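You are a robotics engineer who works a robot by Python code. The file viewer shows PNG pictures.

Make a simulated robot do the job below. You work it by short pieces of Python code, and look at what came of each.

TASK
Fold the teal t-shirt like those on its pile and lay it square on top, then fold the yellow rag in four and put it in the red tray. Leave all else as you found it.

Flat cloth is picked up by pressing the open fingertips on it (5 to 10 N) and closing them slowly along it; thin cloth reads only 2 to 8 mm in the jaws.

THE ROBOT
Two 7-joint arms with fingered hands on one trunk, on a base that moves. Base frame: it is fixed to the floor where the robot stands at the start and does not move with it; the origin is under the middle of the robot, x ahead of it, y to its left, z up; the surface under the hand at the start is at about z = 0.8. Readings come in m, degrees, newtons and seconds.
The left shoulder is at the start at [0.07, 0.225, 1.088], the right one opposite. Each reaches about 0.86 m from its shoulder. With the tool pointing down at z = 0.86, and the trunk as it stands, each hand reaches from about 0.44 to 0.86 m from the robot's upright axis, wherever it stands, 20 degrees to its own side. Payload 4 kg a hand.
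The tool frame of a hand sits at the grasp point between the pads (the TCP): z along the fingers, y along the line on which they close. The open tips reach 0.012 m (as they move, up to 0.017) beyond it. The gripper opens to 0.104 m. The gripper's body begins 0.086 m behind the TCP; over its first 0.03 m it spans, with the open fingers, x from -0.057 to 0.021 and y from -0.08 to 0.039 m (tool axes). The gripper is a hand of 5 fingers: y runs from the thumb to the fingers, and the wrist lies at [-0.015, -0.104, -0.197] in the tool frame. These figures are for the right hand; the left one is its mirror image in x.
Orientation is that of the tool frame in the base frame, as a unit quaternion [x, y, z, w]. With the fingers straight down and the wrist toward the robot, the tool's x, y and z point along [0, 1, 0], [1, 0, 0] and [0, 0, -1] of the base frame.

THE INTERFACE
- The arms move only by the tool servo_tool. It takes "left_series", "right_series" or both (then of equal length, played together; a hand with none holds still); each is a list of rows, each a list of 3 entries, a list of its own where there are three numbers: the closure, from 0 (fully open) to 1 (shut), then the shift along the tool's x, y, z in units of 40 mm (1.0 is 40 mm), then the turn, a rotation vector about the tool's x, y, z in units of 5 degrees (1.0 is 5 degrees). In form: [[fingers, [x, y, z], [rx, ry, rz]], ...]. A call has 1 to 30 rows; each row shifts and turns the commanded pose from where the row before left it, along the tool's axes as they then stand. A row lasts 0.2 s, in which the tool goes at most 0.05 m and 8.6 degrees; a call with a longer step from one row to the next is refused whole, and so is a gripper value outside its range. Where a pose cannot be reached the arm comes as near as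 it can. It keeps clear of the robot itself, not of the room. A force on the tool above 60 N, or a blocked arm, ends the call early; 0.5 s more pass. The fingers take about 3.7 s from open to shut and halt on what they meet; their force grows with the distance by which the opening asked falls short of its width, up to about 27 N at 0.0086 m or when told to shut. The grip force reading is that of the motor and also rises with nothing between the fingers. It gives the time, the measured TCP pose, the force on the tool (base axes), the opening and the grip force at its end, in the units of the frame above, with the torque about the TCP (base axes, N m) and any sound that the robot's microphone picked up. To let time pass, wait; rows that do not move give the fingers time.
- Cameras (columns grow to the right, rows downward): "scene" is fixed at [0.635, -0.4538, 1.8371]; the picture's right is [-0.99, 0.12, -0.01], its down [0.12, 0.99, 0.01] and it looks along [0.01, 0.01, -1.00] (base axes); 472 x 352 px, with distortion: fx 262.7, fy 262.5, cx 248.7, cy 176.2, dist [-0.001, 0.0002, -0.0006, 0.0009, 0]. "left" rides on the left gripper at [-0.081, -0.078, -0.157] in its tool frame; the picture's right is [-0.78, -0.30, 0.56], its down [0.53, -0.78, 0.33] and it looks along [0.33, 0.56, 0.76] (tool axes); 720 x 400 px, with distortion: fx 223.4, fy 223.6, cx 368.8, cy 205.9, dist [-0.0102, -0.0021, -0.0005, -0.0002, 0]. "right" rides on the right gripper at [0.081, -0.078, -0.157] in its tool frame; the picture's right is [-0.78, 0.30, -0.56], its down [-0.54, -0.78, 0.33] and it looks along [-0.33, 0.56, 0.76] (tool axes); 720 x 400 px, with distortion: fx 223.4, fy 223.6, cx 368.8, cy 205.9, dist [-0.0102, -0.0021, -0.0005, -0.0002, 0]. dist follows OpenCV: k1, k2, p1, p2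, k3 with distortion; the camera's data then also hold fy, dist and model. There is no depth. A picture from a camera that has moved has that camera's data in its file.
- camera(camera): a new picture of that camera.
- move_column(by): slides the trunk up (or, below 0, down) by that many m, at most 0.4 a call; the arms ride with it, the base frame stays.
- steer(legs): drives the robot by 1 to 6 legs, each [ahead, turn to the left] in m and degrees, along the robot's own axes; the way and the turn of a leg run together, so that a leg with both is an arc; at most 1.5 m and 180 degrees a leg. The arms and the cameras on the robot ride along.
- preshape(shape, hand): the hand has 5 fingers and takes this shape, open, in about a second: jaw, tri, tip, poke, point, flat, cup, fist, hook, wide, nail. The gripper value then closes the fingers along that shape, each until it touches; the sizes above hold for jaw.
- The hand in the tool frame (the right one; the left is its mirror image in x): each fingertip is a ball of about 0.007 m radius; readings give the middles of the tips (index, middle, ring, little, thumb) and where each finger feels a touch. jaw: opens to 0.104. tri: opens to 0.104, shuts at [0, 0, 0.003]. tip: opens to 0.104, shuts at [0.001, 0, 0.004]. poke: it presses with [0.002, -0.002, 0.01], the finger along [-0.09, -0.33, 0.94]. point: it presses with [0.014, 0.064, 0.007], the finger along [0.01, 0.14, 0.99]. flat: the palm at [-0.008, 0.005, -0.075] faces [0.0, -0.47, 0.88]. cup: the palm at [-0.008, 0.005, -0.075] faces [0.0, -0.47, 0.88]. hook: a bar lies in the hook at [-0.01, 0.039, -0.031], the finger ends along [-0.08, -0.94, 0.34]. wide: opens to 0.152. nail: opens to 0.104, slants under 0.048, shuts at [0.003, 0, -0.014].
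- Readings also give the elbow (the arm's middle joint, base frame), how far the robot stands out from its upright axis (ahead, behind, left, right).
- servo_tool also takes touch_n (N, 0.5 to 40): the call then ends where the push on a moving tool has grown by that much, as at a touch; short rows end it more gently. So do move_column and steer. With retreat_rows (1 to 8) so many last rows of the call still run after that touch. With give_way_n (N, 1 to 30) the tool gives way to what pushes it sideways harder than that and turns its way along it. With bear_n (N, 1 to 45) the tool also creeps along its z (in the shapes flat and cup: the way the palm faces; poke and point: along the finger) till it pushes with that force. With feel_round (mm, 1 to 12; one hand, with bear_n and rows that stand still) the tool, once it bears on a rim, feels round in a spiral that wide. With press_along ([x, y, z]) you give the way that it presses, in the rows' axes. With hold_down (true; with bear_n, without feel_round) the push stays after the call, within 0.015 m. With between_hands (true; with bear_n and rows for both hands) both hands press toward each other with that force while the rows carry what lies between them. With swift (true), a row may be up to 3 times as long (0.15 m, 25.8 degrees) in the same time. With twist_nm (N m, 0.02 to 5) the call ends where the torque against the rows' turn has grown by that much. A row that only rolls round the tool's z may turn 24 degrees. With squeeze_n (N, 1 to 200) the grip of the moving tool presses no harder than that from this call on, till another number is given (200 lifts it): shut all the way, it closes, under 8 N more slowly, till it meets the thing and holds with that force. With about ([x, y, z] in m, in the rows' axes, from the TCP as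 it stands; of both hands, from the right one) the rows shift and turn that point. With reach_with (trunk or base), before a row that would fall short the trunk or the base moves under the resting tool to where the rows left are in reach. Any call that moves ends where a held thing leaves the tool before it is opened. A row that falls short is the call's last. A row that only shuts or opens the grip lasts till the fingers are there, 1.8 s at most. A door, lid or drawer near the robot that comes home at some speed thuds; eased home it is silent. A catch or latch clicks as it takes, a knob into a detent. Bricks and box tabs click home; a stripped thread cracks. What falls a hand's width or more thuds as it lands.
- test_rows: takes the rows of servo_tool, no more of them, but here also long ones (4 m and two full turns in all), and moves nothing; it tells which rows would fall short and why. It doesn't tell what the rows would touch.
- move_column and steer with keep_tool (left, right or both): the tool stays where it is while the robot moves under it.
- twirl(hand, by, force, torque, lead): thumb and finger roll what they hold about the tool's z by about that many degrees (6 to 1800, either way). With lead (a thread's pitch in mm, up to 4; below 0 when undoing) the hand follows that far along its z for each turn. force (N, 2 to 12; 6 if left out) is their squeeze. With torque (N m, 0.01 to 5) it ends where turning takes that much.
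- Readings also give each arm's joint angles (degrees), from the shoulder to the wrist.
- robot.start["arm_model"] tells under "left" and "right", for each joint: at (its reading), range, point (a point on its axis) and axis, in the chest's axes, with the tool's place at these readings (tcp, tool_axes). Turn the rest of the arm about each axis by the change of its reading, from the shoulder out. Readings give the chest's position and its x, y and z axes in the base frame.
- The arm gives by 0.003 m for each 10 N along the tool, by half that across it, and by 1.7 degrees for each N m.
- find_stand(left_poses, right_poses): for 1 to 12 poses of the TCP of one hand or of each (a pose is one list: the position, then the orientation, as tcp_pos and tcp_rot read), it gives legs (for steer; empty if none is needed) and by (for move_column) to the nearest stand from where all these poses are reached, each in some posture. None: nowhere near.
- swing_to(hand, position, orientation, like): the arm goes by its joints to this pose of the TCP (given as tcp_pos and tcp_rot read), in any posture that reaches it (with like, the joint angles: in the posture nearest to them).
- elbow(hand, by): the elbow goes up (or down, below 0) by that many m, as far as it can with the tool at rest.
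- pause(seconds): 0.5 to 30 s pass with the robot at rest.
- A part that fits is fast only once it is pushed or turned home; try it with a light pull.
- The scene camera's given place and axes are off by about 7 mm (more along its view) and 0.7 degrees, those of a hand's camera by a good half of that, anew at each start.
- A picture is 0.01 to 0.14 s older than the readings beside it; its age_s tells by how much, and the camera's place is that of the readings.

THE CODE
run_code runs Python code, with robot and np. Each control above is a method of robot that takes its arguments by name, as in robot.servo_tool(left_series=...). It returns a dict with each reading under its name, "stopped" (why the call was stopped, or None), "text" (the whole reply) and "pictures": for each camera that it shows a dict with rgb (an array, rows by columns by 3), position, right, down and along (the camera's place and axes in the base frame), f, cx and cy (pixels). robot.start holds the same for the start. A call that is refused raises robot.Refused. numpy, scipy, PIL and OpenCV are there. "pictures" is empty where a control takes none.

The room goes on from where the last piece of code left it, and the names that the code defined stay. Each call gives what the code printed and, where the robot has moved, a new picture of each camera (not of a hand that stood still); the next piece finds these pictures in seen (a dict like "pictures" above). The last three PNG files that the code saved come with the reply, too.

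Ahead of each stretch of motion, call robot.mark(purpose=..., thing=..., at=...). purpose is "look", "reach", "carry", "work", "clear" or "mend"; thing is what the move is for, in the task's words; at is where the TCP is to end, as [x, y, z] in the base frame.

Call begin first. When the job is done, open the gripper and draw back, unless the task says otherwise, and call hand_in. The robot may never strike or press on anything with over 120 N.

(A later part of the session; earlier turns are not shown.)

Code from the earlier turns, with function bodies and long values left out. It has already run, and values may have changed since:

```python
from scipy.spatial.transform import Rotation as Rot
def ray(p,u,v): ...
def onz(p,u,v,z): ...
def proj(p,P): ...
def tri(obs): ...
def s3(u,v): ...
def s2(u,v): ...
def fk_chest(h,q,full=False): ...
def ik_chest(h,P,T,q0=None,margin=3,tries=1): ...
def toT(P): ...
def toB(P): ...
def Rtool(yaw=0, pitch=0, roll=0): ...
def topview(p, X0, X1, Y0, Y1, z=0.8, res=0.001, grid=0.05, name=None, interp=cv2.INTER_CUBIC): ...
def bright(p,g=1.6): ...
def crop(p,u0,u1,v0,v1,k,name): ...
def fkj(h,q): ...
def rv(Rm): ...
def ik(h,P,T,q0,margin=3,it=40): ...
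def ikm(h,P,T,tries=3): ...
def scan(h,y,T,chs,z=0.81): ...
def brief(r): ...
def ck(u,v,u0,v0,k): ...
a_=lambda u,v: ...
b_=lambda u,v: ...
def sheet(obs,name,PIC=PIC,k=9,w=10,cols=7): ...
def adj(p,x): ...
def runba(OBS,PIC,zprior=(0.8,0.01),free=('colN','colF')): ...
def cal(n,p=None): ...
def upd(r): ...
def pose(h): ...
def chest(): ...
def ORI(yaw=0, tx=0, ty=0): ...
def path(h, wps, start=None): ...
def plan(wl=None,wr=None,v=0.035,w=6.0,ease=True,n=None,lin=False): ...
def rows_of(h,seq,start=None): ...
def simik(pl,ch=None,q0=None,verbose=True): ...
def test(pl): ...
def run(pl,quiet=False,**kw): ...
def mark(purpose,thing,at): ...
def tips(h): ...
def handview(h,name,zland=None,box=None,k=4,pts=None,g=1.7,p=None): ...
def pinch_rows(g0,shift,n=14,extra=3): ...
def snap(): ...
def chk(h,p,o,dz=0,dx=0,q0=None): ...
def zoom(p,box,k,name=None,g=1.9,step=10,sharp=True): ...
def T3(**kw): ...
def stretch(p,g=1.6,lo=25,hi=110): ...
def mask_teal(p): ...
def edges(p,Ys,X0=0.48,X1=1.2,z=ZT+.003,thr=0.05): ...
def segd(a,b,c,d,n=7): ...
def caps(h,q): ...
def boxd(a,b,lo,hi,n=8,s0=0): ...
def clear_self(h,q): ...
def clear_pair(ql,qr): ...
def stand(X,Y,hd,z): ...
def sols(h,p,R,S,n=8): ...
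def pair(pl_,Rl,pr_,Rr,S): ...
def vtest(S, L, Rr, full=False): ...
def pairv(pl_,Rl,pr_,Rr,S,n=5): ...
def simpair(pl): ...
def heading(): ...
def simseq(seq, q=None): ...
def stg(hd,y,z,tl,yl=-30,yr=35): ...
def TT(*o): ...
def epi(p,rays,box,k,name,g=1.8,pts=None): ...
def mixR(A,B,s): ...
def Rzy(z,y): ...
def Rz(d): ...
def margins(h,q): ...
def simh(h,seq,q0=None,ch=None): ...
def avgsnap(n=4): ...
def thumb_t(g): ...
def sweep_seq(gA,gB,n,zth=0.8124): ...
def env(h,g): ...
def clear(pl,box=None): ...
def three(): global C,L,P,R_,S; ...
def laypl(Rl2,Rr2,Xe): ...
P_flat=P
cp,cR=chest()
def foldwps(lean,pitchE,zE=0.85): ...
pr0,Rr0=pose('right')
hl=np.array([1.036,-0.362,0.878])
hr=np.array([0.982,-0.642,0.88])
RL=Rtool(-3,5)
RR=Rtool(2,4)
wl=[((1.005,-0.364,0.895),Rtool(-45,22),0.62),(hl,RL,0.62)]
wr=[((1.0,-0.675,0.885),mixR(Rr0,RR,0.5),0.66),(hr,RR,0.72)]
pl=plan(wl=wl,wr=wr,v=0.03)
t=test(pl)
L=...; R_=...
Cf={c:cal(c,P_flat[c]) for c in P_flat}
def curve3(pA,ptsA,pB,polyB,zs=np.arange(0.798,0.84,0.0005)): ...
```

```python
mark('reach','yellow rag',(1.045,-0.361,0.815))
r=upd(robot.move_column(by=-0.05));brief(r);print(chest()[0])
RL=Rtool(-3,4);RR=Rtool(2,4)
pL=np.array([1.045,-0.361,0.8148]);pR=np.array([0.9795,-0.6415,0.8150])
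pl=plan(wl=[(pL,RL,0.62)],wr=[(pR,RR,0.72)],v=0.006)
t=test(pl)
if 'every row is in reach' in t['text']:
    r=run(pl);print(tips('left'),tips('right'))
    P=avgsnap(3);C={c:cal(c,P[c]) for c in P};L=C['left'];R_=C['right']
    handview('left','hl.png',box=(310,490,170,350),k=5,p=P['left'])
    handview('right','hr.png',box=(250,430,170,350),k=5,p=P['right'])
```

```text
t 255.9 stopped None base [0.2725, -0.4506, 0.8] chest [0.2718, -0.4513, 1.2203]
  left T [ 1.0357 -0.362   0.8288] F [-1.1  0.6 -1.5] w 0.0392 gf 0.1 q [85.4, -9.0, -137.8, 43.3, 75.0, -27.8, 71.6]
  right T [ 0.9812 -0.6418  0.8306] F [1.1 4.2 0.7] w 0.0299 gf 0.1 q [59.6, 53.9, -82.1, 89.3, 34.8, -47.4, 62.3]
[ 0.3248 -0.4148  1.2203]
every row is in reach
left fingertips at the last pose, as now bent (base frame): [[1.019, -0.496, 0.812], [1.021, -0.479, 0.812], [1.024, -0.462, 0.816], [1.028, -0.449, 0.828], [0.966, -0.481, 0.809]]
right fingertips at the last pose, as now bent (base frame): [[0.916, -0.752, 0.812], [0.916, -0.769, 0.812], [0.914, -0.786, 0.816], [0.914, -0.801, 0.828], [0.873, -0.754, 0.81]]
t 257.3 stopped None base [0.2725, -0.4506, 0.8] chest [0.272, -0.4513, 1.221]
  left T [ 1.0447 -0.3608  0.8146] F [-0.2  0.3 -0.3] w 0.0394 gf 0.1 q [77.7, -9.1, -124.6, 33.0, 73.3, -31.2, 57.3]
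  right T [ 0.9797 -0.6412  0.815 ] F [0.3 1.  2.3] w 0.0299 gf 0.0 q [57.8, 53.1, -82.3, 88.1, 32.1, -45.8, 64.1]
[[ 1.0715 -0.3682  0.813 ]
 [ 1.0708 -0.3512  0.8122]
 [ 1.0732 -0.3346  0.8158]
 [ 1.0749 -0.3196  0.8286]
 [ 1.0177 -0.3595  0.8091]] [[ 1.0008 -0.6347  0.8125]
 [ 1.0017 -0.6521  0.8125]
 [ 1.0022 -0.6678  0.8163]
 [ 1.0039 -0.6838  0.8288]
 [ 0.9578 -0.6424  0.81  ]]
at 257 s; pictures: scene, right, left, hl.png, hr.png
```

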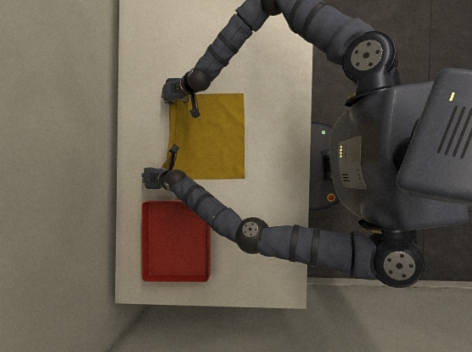

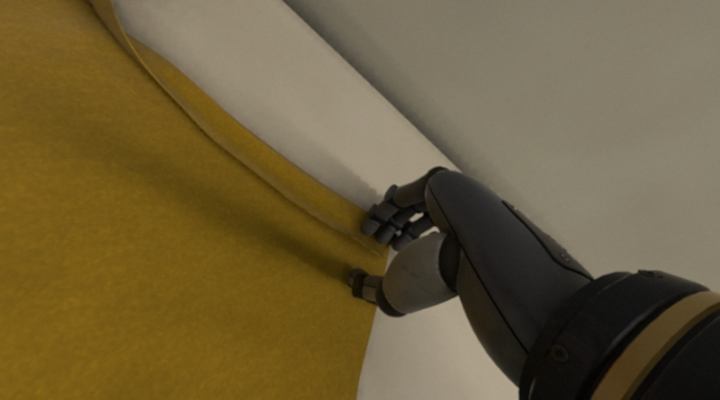

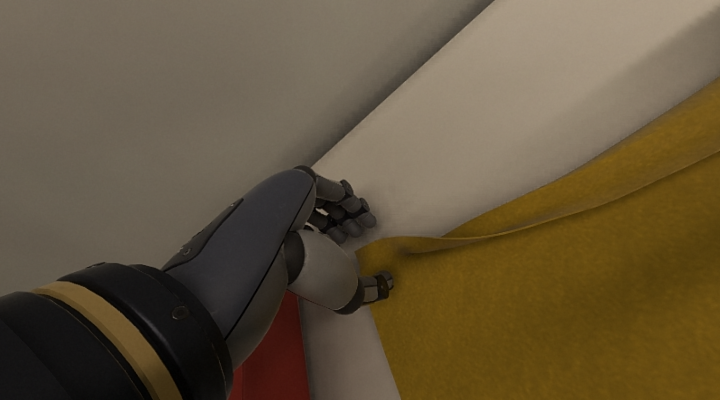

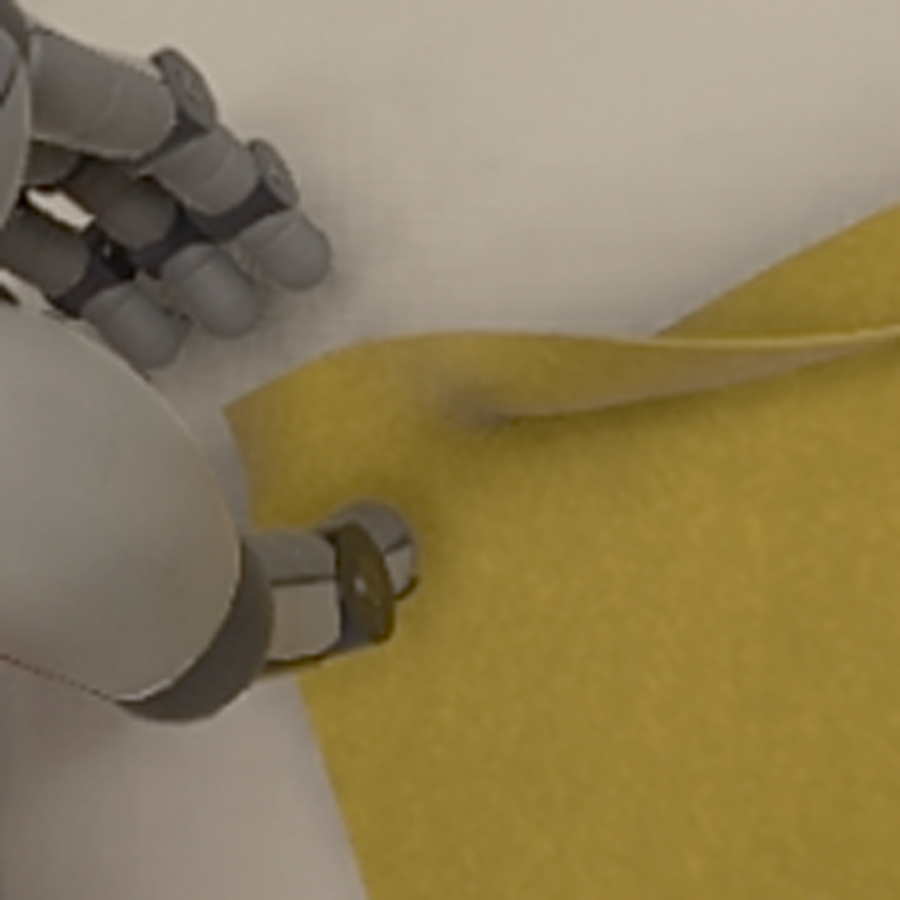

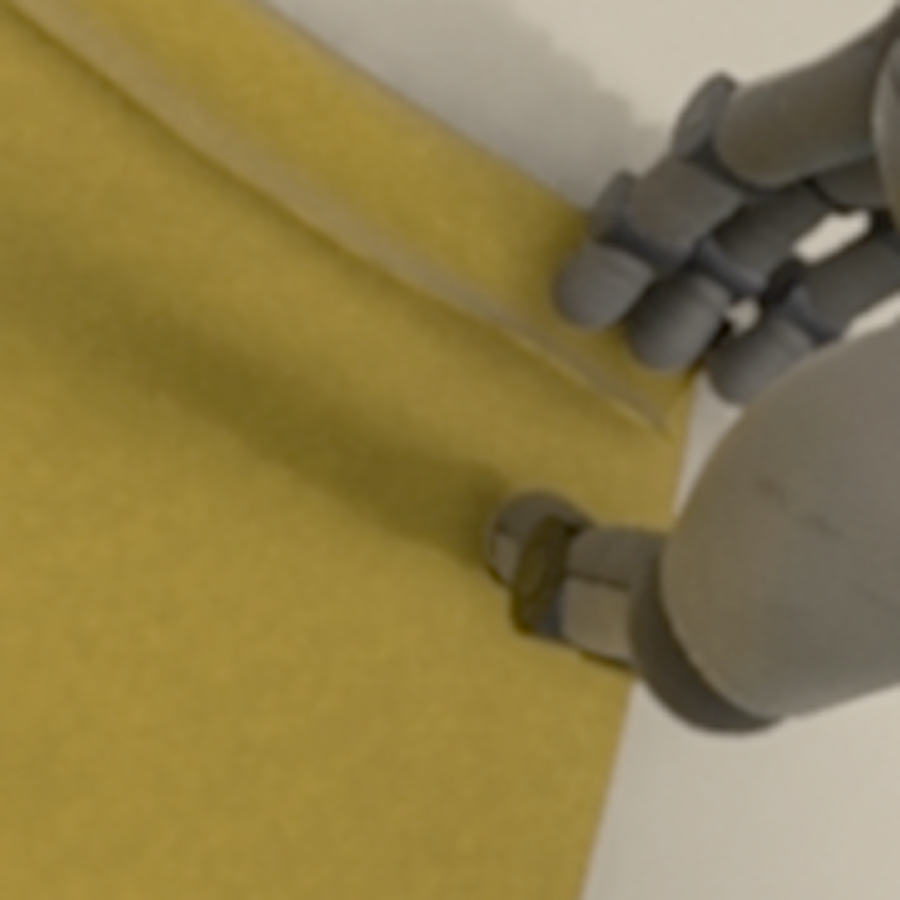

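```python
pl0,Rl0=pose('left');pr0,Rr0=pose('right')
n=9;sl=[];sr=[]
for i in range(1,n+4):
    f=min(1,i/n)
    p=pl0+np.array([-0.019*f,0.001*f,0]);p[2]=pl0[2]+(0.8128-pl0[2])*f;sl.append((p,Rl0,0.62+0.38*f))
    p=pr0+np.array([0.0135*f,0.0005*f,0]);p[2]=pr0[2]+(0.8143-pr0[2])*min(1,2*f);sr.append((p,mixR(Rr0,Rtool(2,8),min(1,1.5*f)),0.72+0.28*f))
mark('work','yellow rag',sl[-1][0])
r=run({'left':sl,'right':sr},squeeze_n=16);print(tips('left'),tips('right'))
P=avgsnap(3);C={c:cal(c,P[c]) for c in P};L=C['left'];R_=C['right']
handview('left','hl.png',box=(310,490,170,350),k=5,p=P['left'])
handview('right','hr.png',box=(250,430,170,350),k=5,p=P['right']);
```

```text
t 260.2 stopped None base [0.2725, -0.4506, 0.8] chest [0.272, -0.4513, 1.2204]
  left T [ 1.0258 -0.3598  0.8115] F [ 0.3  0.8 -1.4] w 0.0049 gf 16.0 q [74.6, -2.3, -109.4, 43.9, 52.7, -38.4, 63.0]
  right T [ 0.9933 -0.641   0.8136] F [-1.9  2.5  1.9] w 0.007 gf 15.9 q [56.5, 52.2, -81.3, 86.4, 27.1, -43.6, 66.7]
[[ 1.0359 -0.3663  0.808 ]
 [ 1.0341 -0.3489  0.8091]
 [ 1.0322 -0.3314  0.8121]
 [ 1.0342 -0.3181  0.8232]
 [ 1.0227 -0.3613  0.8111]] [[ 1.0036 -0.6352  0.8124]
 [ 1.0033 -0.6524  0.8119]
 [ 1.0003 -0.6683  0.8151]
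 [ 1.0015 -0.6843  0.826 ]
 [ 0.9919 -0.6401  0.8144]]
at 261 s; pictures: scene, right, left, hl.png, hr.png
```

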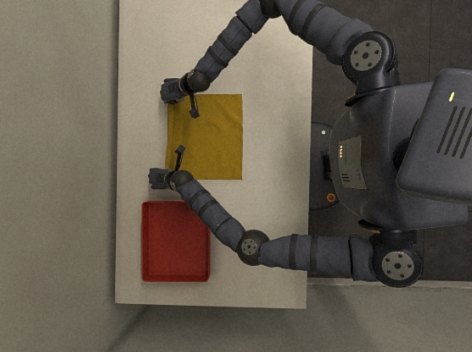

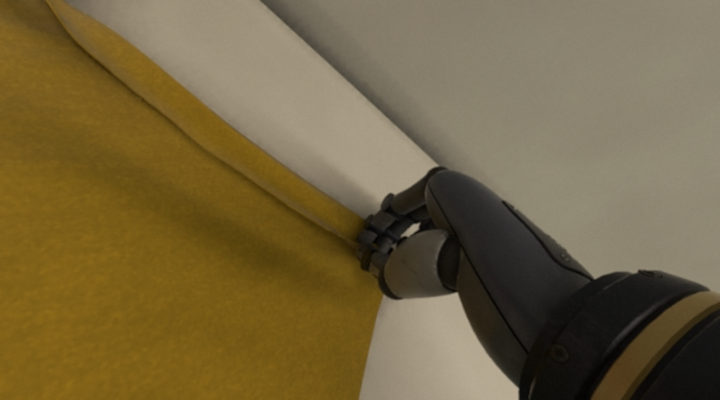

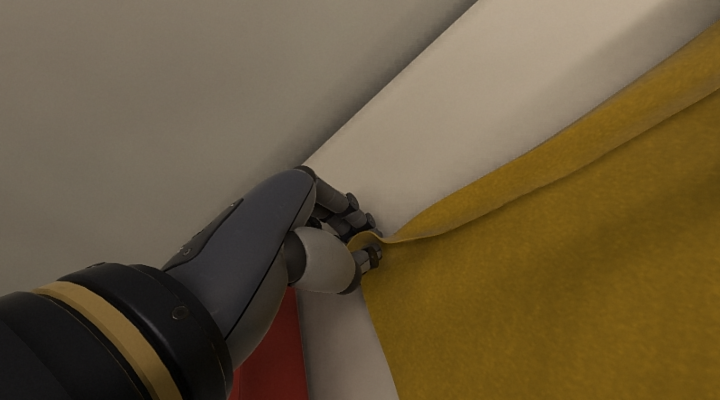

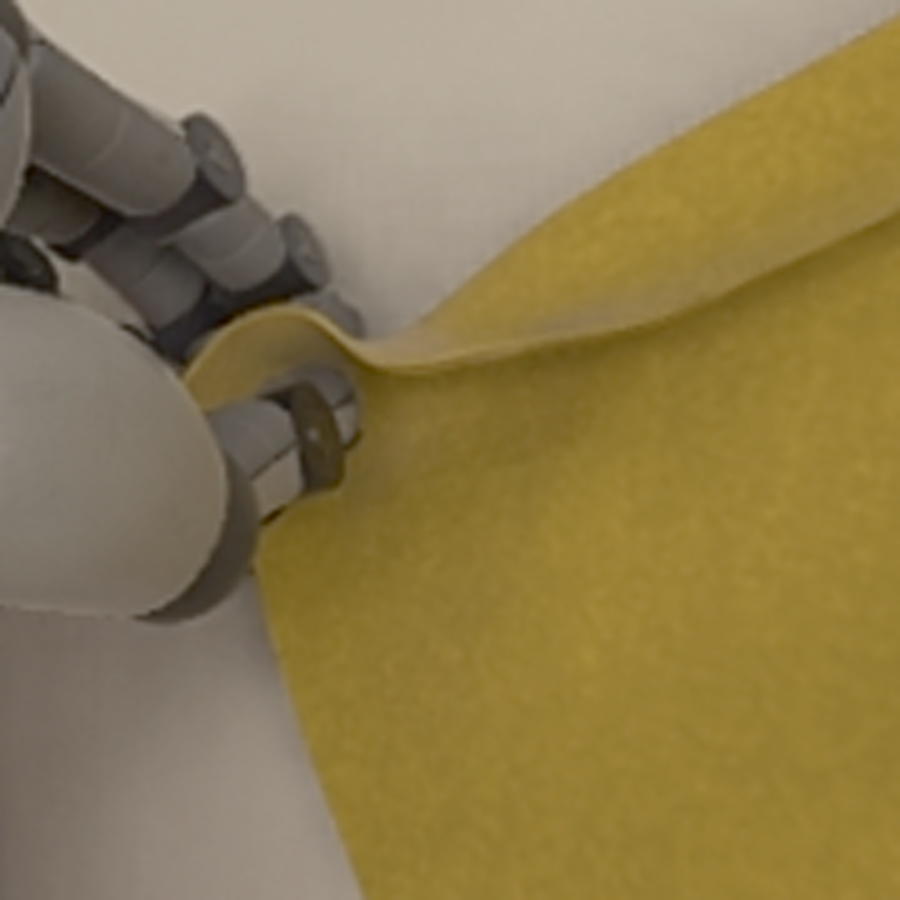

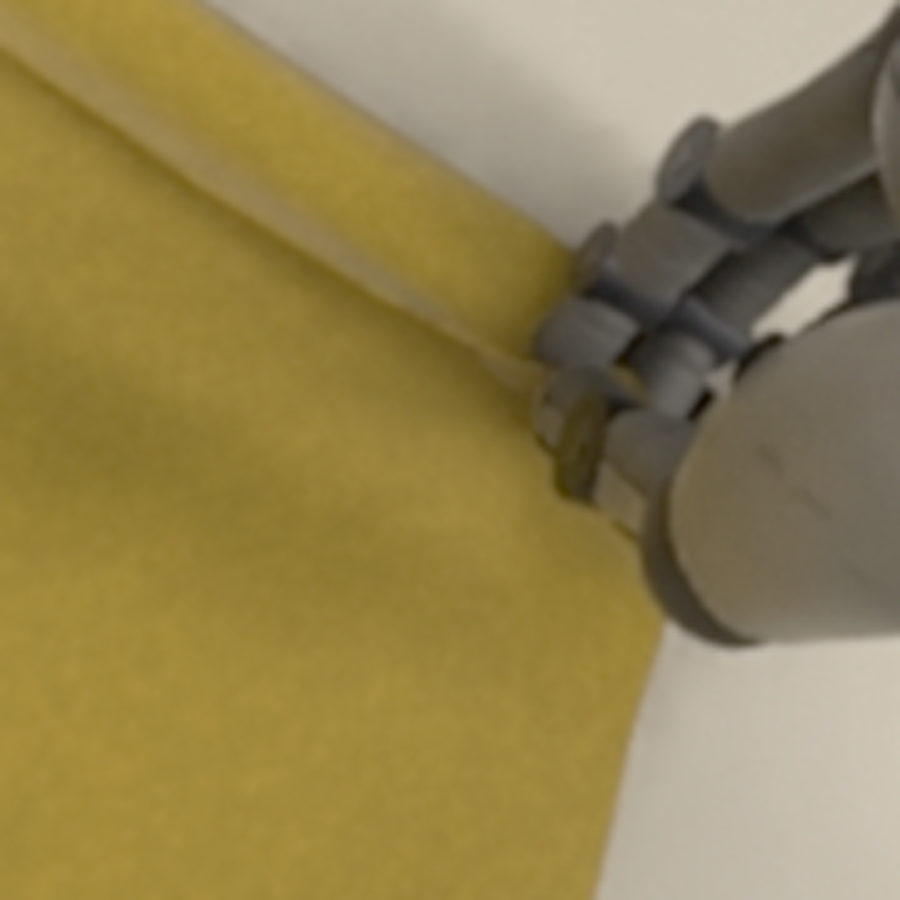

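```python
pl0,Rl0=pose('left');pr0,Rr0=pose('right')
def RF(s,lean,pitch): return Rot.from_euler('y',-pitch,degrees=True).as_matrix()@ORI(0,0,s*lean)
wl=[((1.02,-0.359,0.845),mixR(Rl0,RF(-1,4,10),0.4),1.0),((0.975,-0.358,0.895),RF(-1,4,10),1.0)]
wr=[((1.008,-0.643,0.847),mixR(Rr0,RF(1,4,10),0.4),1.0),((0.982,-0.646,0.898),RF(1,4,10),1.0)]
pl=plan(wl=wl,wr=wr,v=0.018)
t=test(pl);clear(pl)
if 'every row is in reach' in t['text']:
    mark('work','yellow rag',wl[-1][0])
    r=run(pl);three()
```

```text
every row is in reach
left fingertips at the last pose, as now bent (base frame): [[0.934, -0.482, 0.893], [0.932, -0.465, 0.893], [0.932, -0.447, 0.894], [0.934, -0.433, 0.905], [0.921, -0.475, 0.895]]
right fingertips at the last pose, as now bent (base frame): [[0.907, -0.756, 0.897], [0.903, -0.773, 0.896], [0.898, -0.788, 0.897], [0.896, -0.805, 0.908], [0.895, -0.76, 0.898]]
{'left': ('tray 0.039 at 3', 'lowest 0.804'), 'right': ('tray 0.290 at 0', 'lowest 0.806')}
t 262.7 stopped None base [0.2725, -0.4506, 0.8] chest [0.2723, -0.4515, 1.2207]
  left T [ 0.9756 -0.3589  0.8956] F [-0.2 -0.7 -1. ] w 0.0038 gf 15.9 q [83.1, 12.1, -107.2, 78.7, 36.6, -52.1, 86.7]
  right T [ 0.9818 -0.6464  0.8977] F [-1.7  1.9  0.7] w 0.0029 gf 16.3 q [60.1, 60.5, -76.9, 98.8, 32.9, -48.2, 66.5]
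at 263 s; pictures: scene, right, left, l.png, r.png, s.png
```

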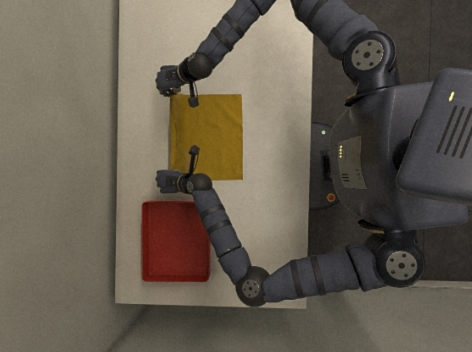

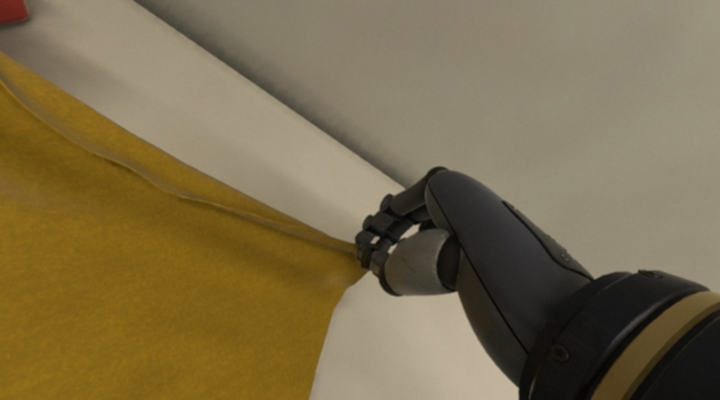

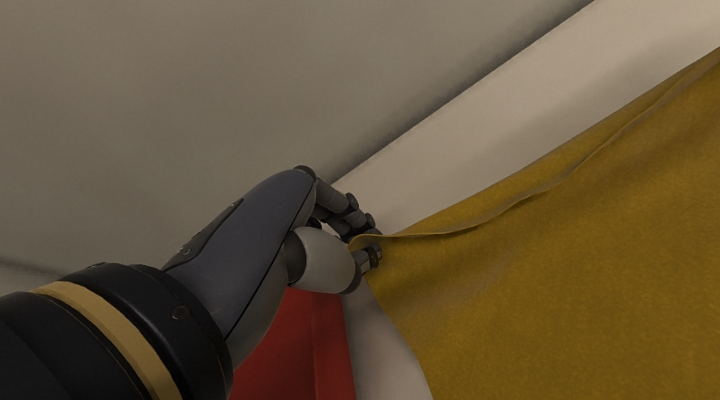

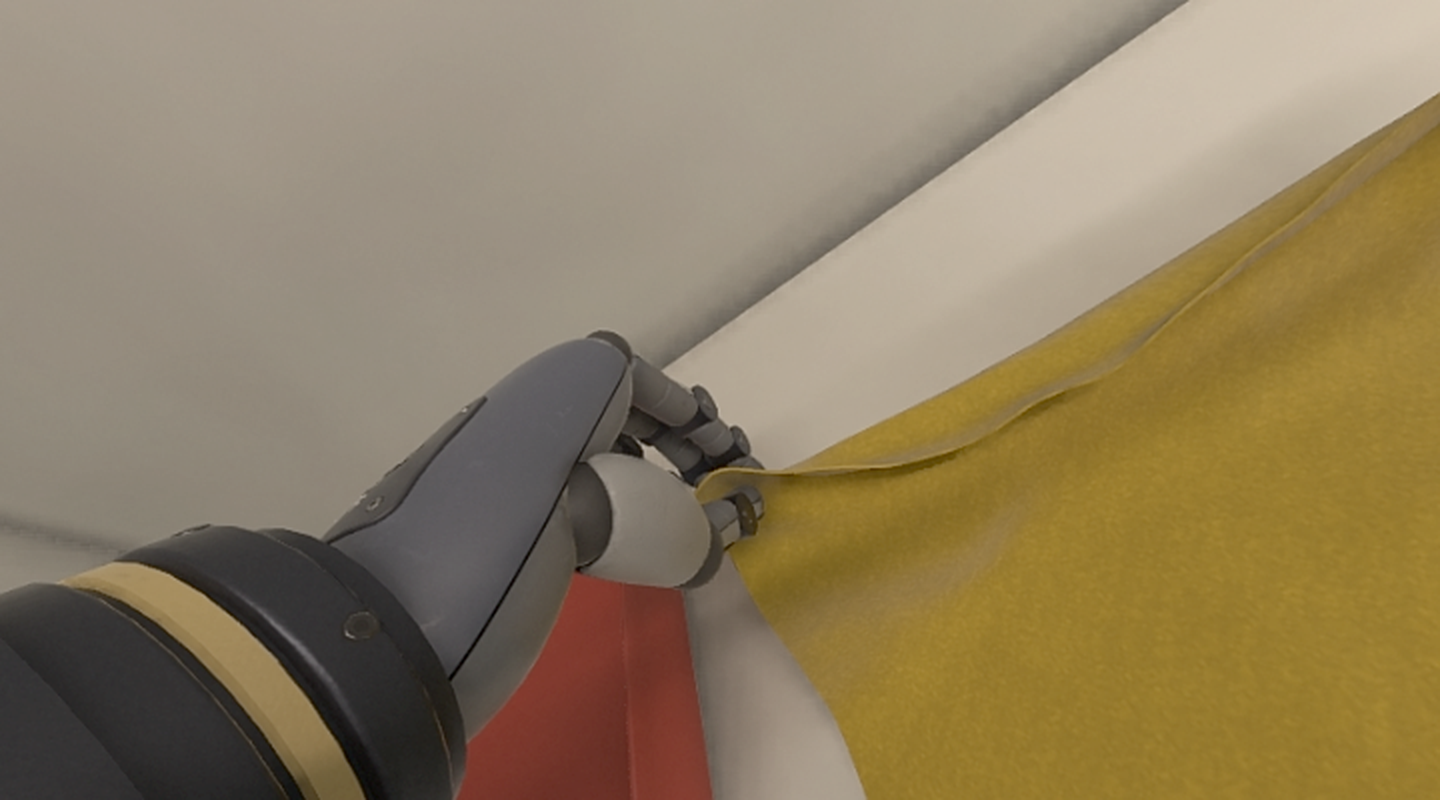

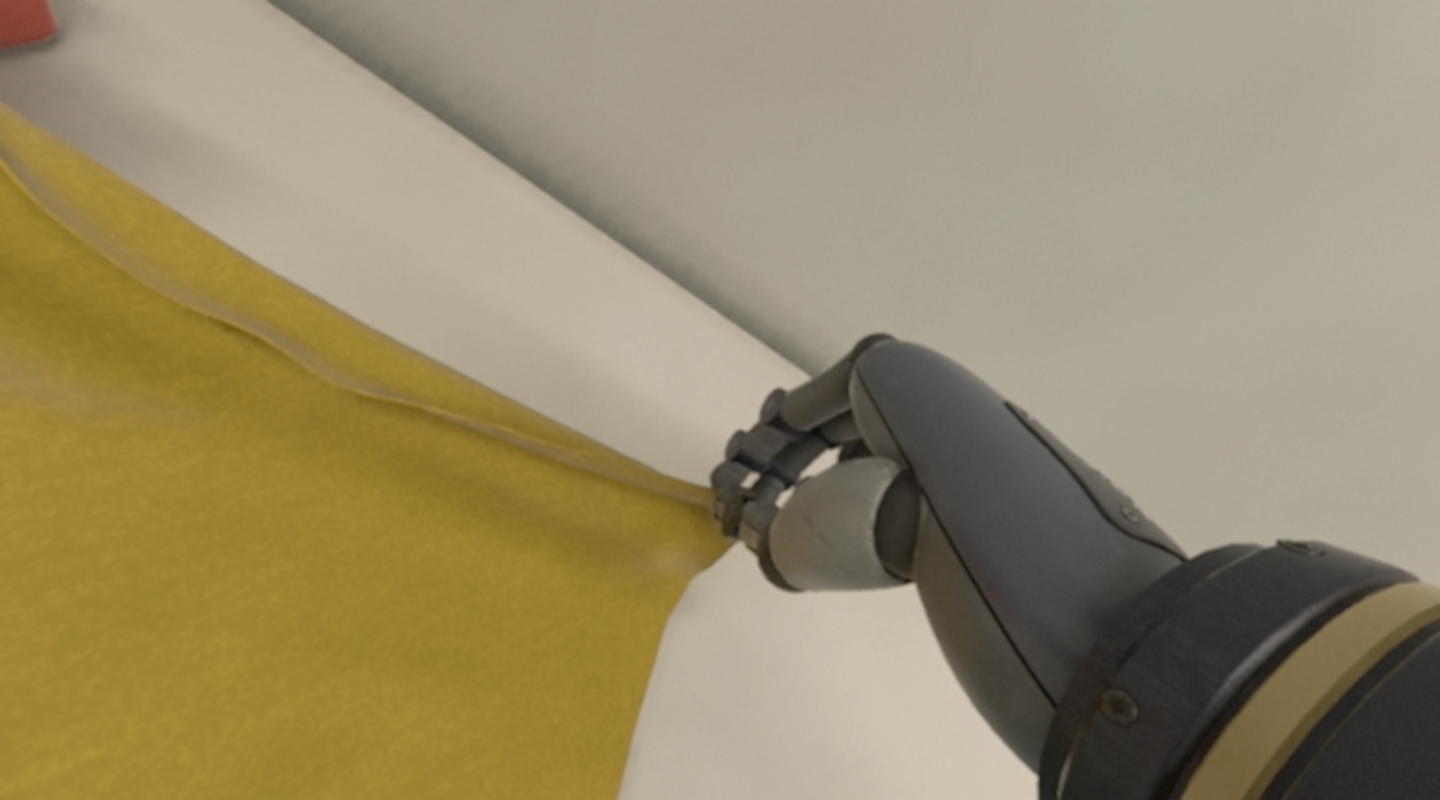

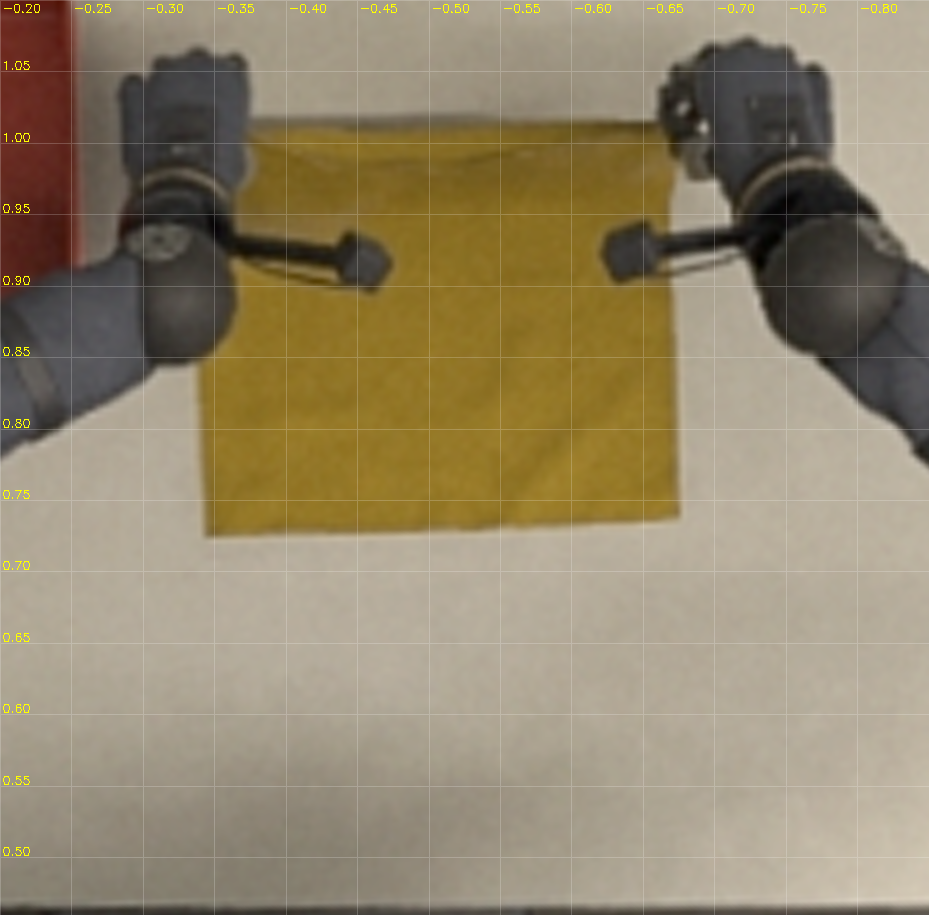

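```python
P=avgsnap(4);C={c:cal(c,P[c]) for c in P};L=C['left'];R_=C['right'];S=C['scene']
zoom(L,(340,720,40,300),4,'zl.png',g=1.4,step=20);zoom(R_,(0,380,40,310),4,'zr.png',g=1.3,step=20)
polyR=[(0,78),(20,100),(50,127),(85,150),(125,166),(165,192),(210,204),(260,222),(300,236),(356,252)]
curve3(L,[(440,234),(465,228),(490,217),(520,201),(555,184),(590,155),(625,128),(660,102),(690,78)],R_,polyR,zs=np.arange(0.84,0.93,0.0005))
```

```text
(440, 234) [ 0.9657 -0.4137  0.8765] err 0.3 sharp 3.3
(465, 228) [ 0.9615 -0.4328  0.874 ] err 0.2 sharp 2.4
(490, 217) [ 0.9569 -0.4517  0.88  ] err 0.1 sharp 1.4
(520, 201) [ 0.9479 -0.4693  0.8975] err 0.1 sharp 1.9
(555, 184) [ 0.9563 -0.4975  0.88  ] err 0.2 sharp 1.5
(590, 155) [ 0.9716 -0.5343  0.865 ] err 0.1 sharp 0.9
(625, 128) [ 0.9839 -0.5709  0.854 ] err 0.2 sharp 0.5
(660, 102) [ 0.9873 -0.5975  0.8565] err 0.1 sharp 0.8
(690, 78) [ 0.9886 -0.6166  0.8625] err 0.1 sharp 0.9
at 263 s; pictures: zl.png, zr.png
```

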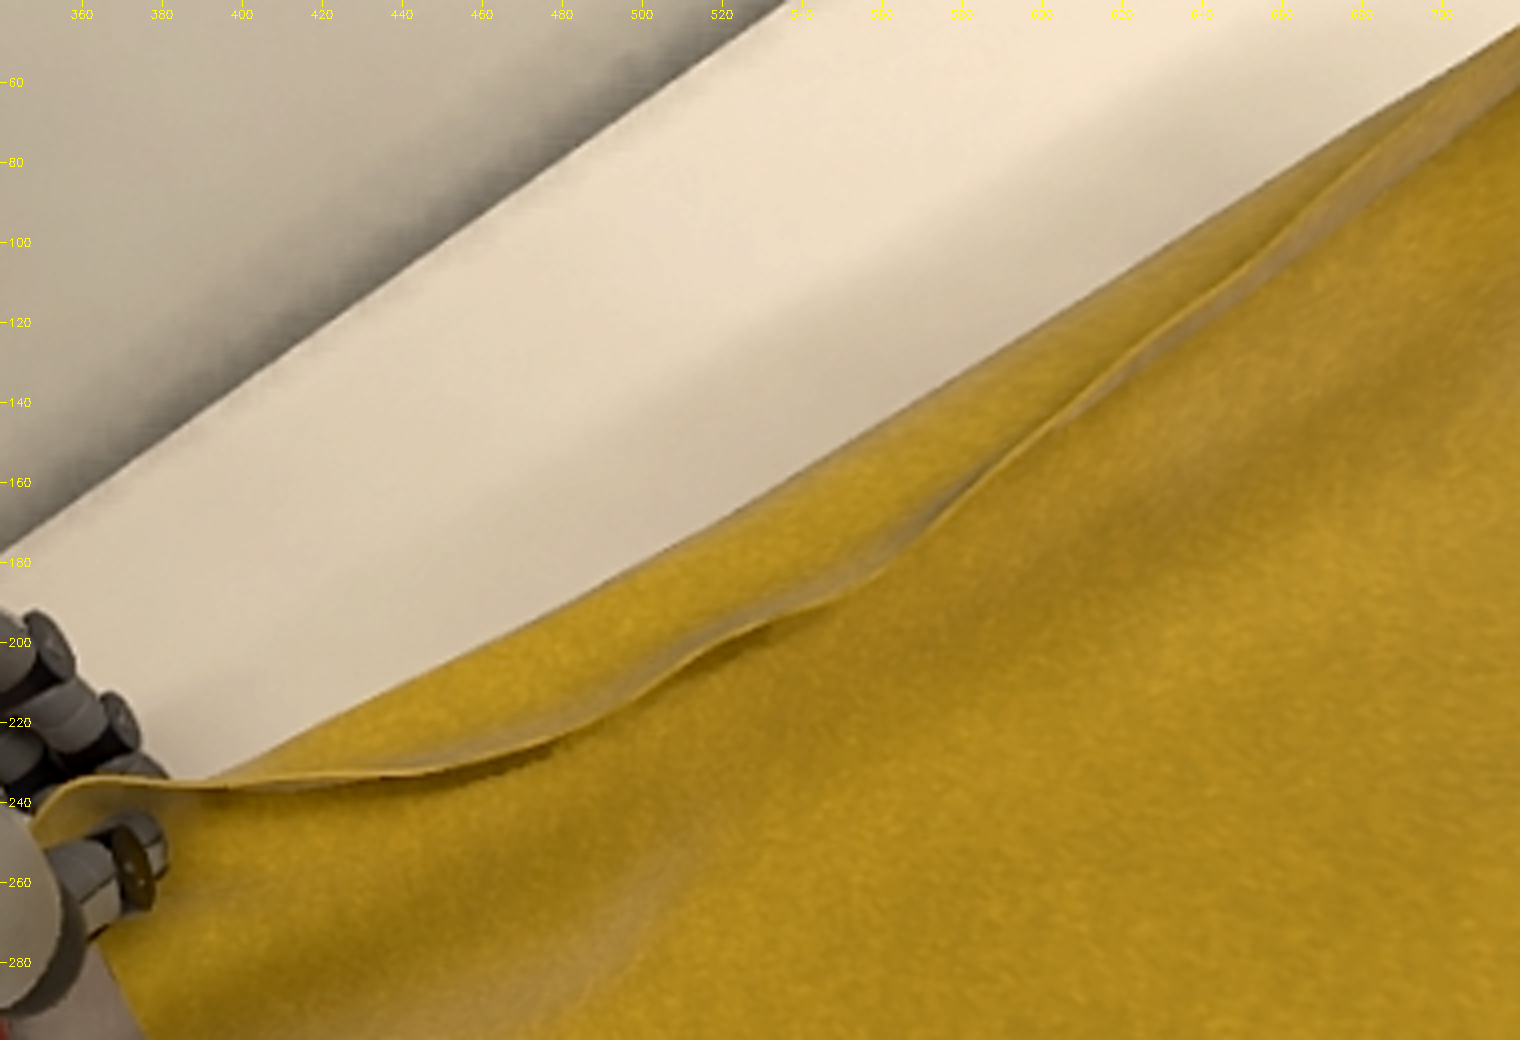

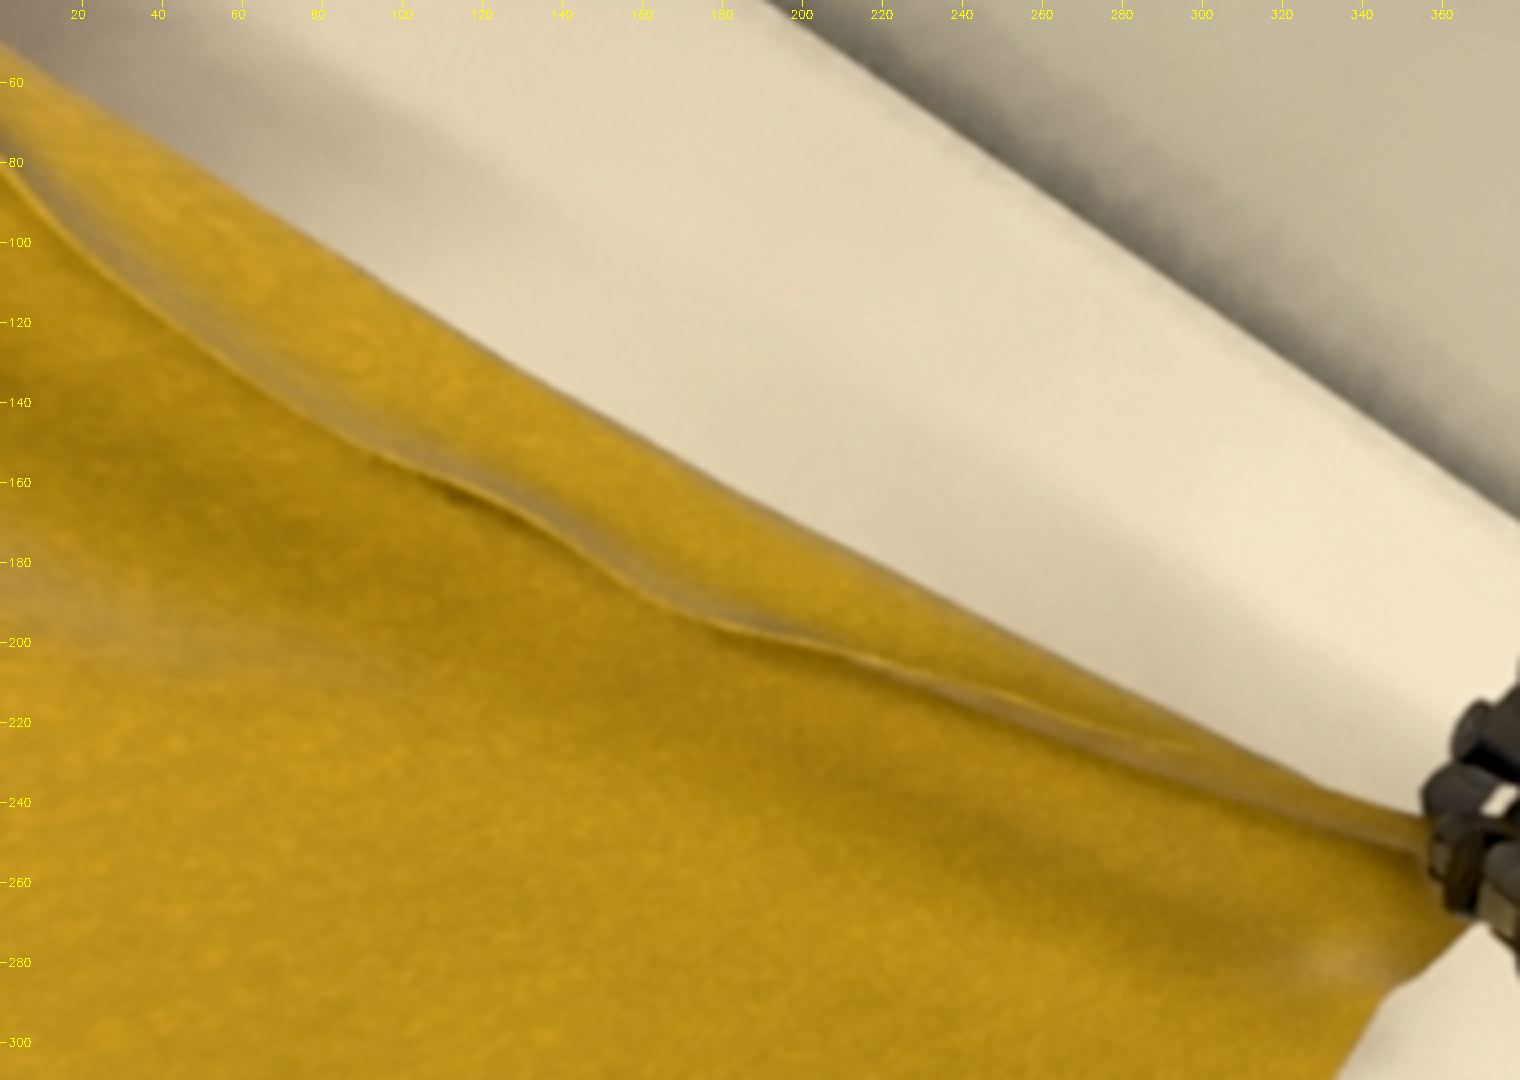

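```python
wl=[((0.93,-0.356,0.918),RF(-1,9,16),1.0),((0.872,-0.357,0.922),RF(-1,14,22),1.0)]
wr=[((0.942,-0.652,0.926),RF(1,9,16),1.0),((0.884,-0.6555,0.93),RF(1,14,22),1.0)]
pl=plan(wl=wl,wr=wr,v=0.02)
t=test(pl);clear(pl)
if 'every row is in reach' in t['text']:
    mark('work','yellow rag',wl[-1][0])
    r=run(pl);three()
```

```text
every row is in reach
left fingertips at the last pose, as now bent (base frame): [[0.831, -0.468, 0.923], [0.831, -0.451, 0.919], [0.83, -0.435, 0.917], [0.832, -0.417, 0.925], [0.819, -0.461, 0.921]]
right fingertips at the last pose, as now bent (base frame): [[0.808, -0.752, 0.932], [0.805, -0.769, 0.928], [0.801, -0.785, 0.926], [0.797, -0.803, 0.933], [0.797, -0.757, 0.93]]
{'left': ('tray 0.058 at 0', 'lowest 0.884'), 'right': ('tray 0.343 at 0', 'lowest 0.887')}
t 264.9 stopped None base [0.2725, -0.4506, 0.8] chest [0.2722, -0.4514, 1.221]
  left T [ 0.8718 -0.3567  0.9219] F [-0.6 -0.4 -1.3] w 0.0038 gf 16.1 q [77.2, 27.6, -106.2, 111.2, 6.4, -63.0, 108.5]
  right T [ 0.8843 -0.6549  0.9305] F [ 0.8  1.3 -0.3] w 0.0025 gf 16.2 q [43.2, 80.1, -70.9, 122.7, 3.5, -37.9, 96.5]
at 265 s; pictures: scene, right, left, l.png, r.png, s.png
```

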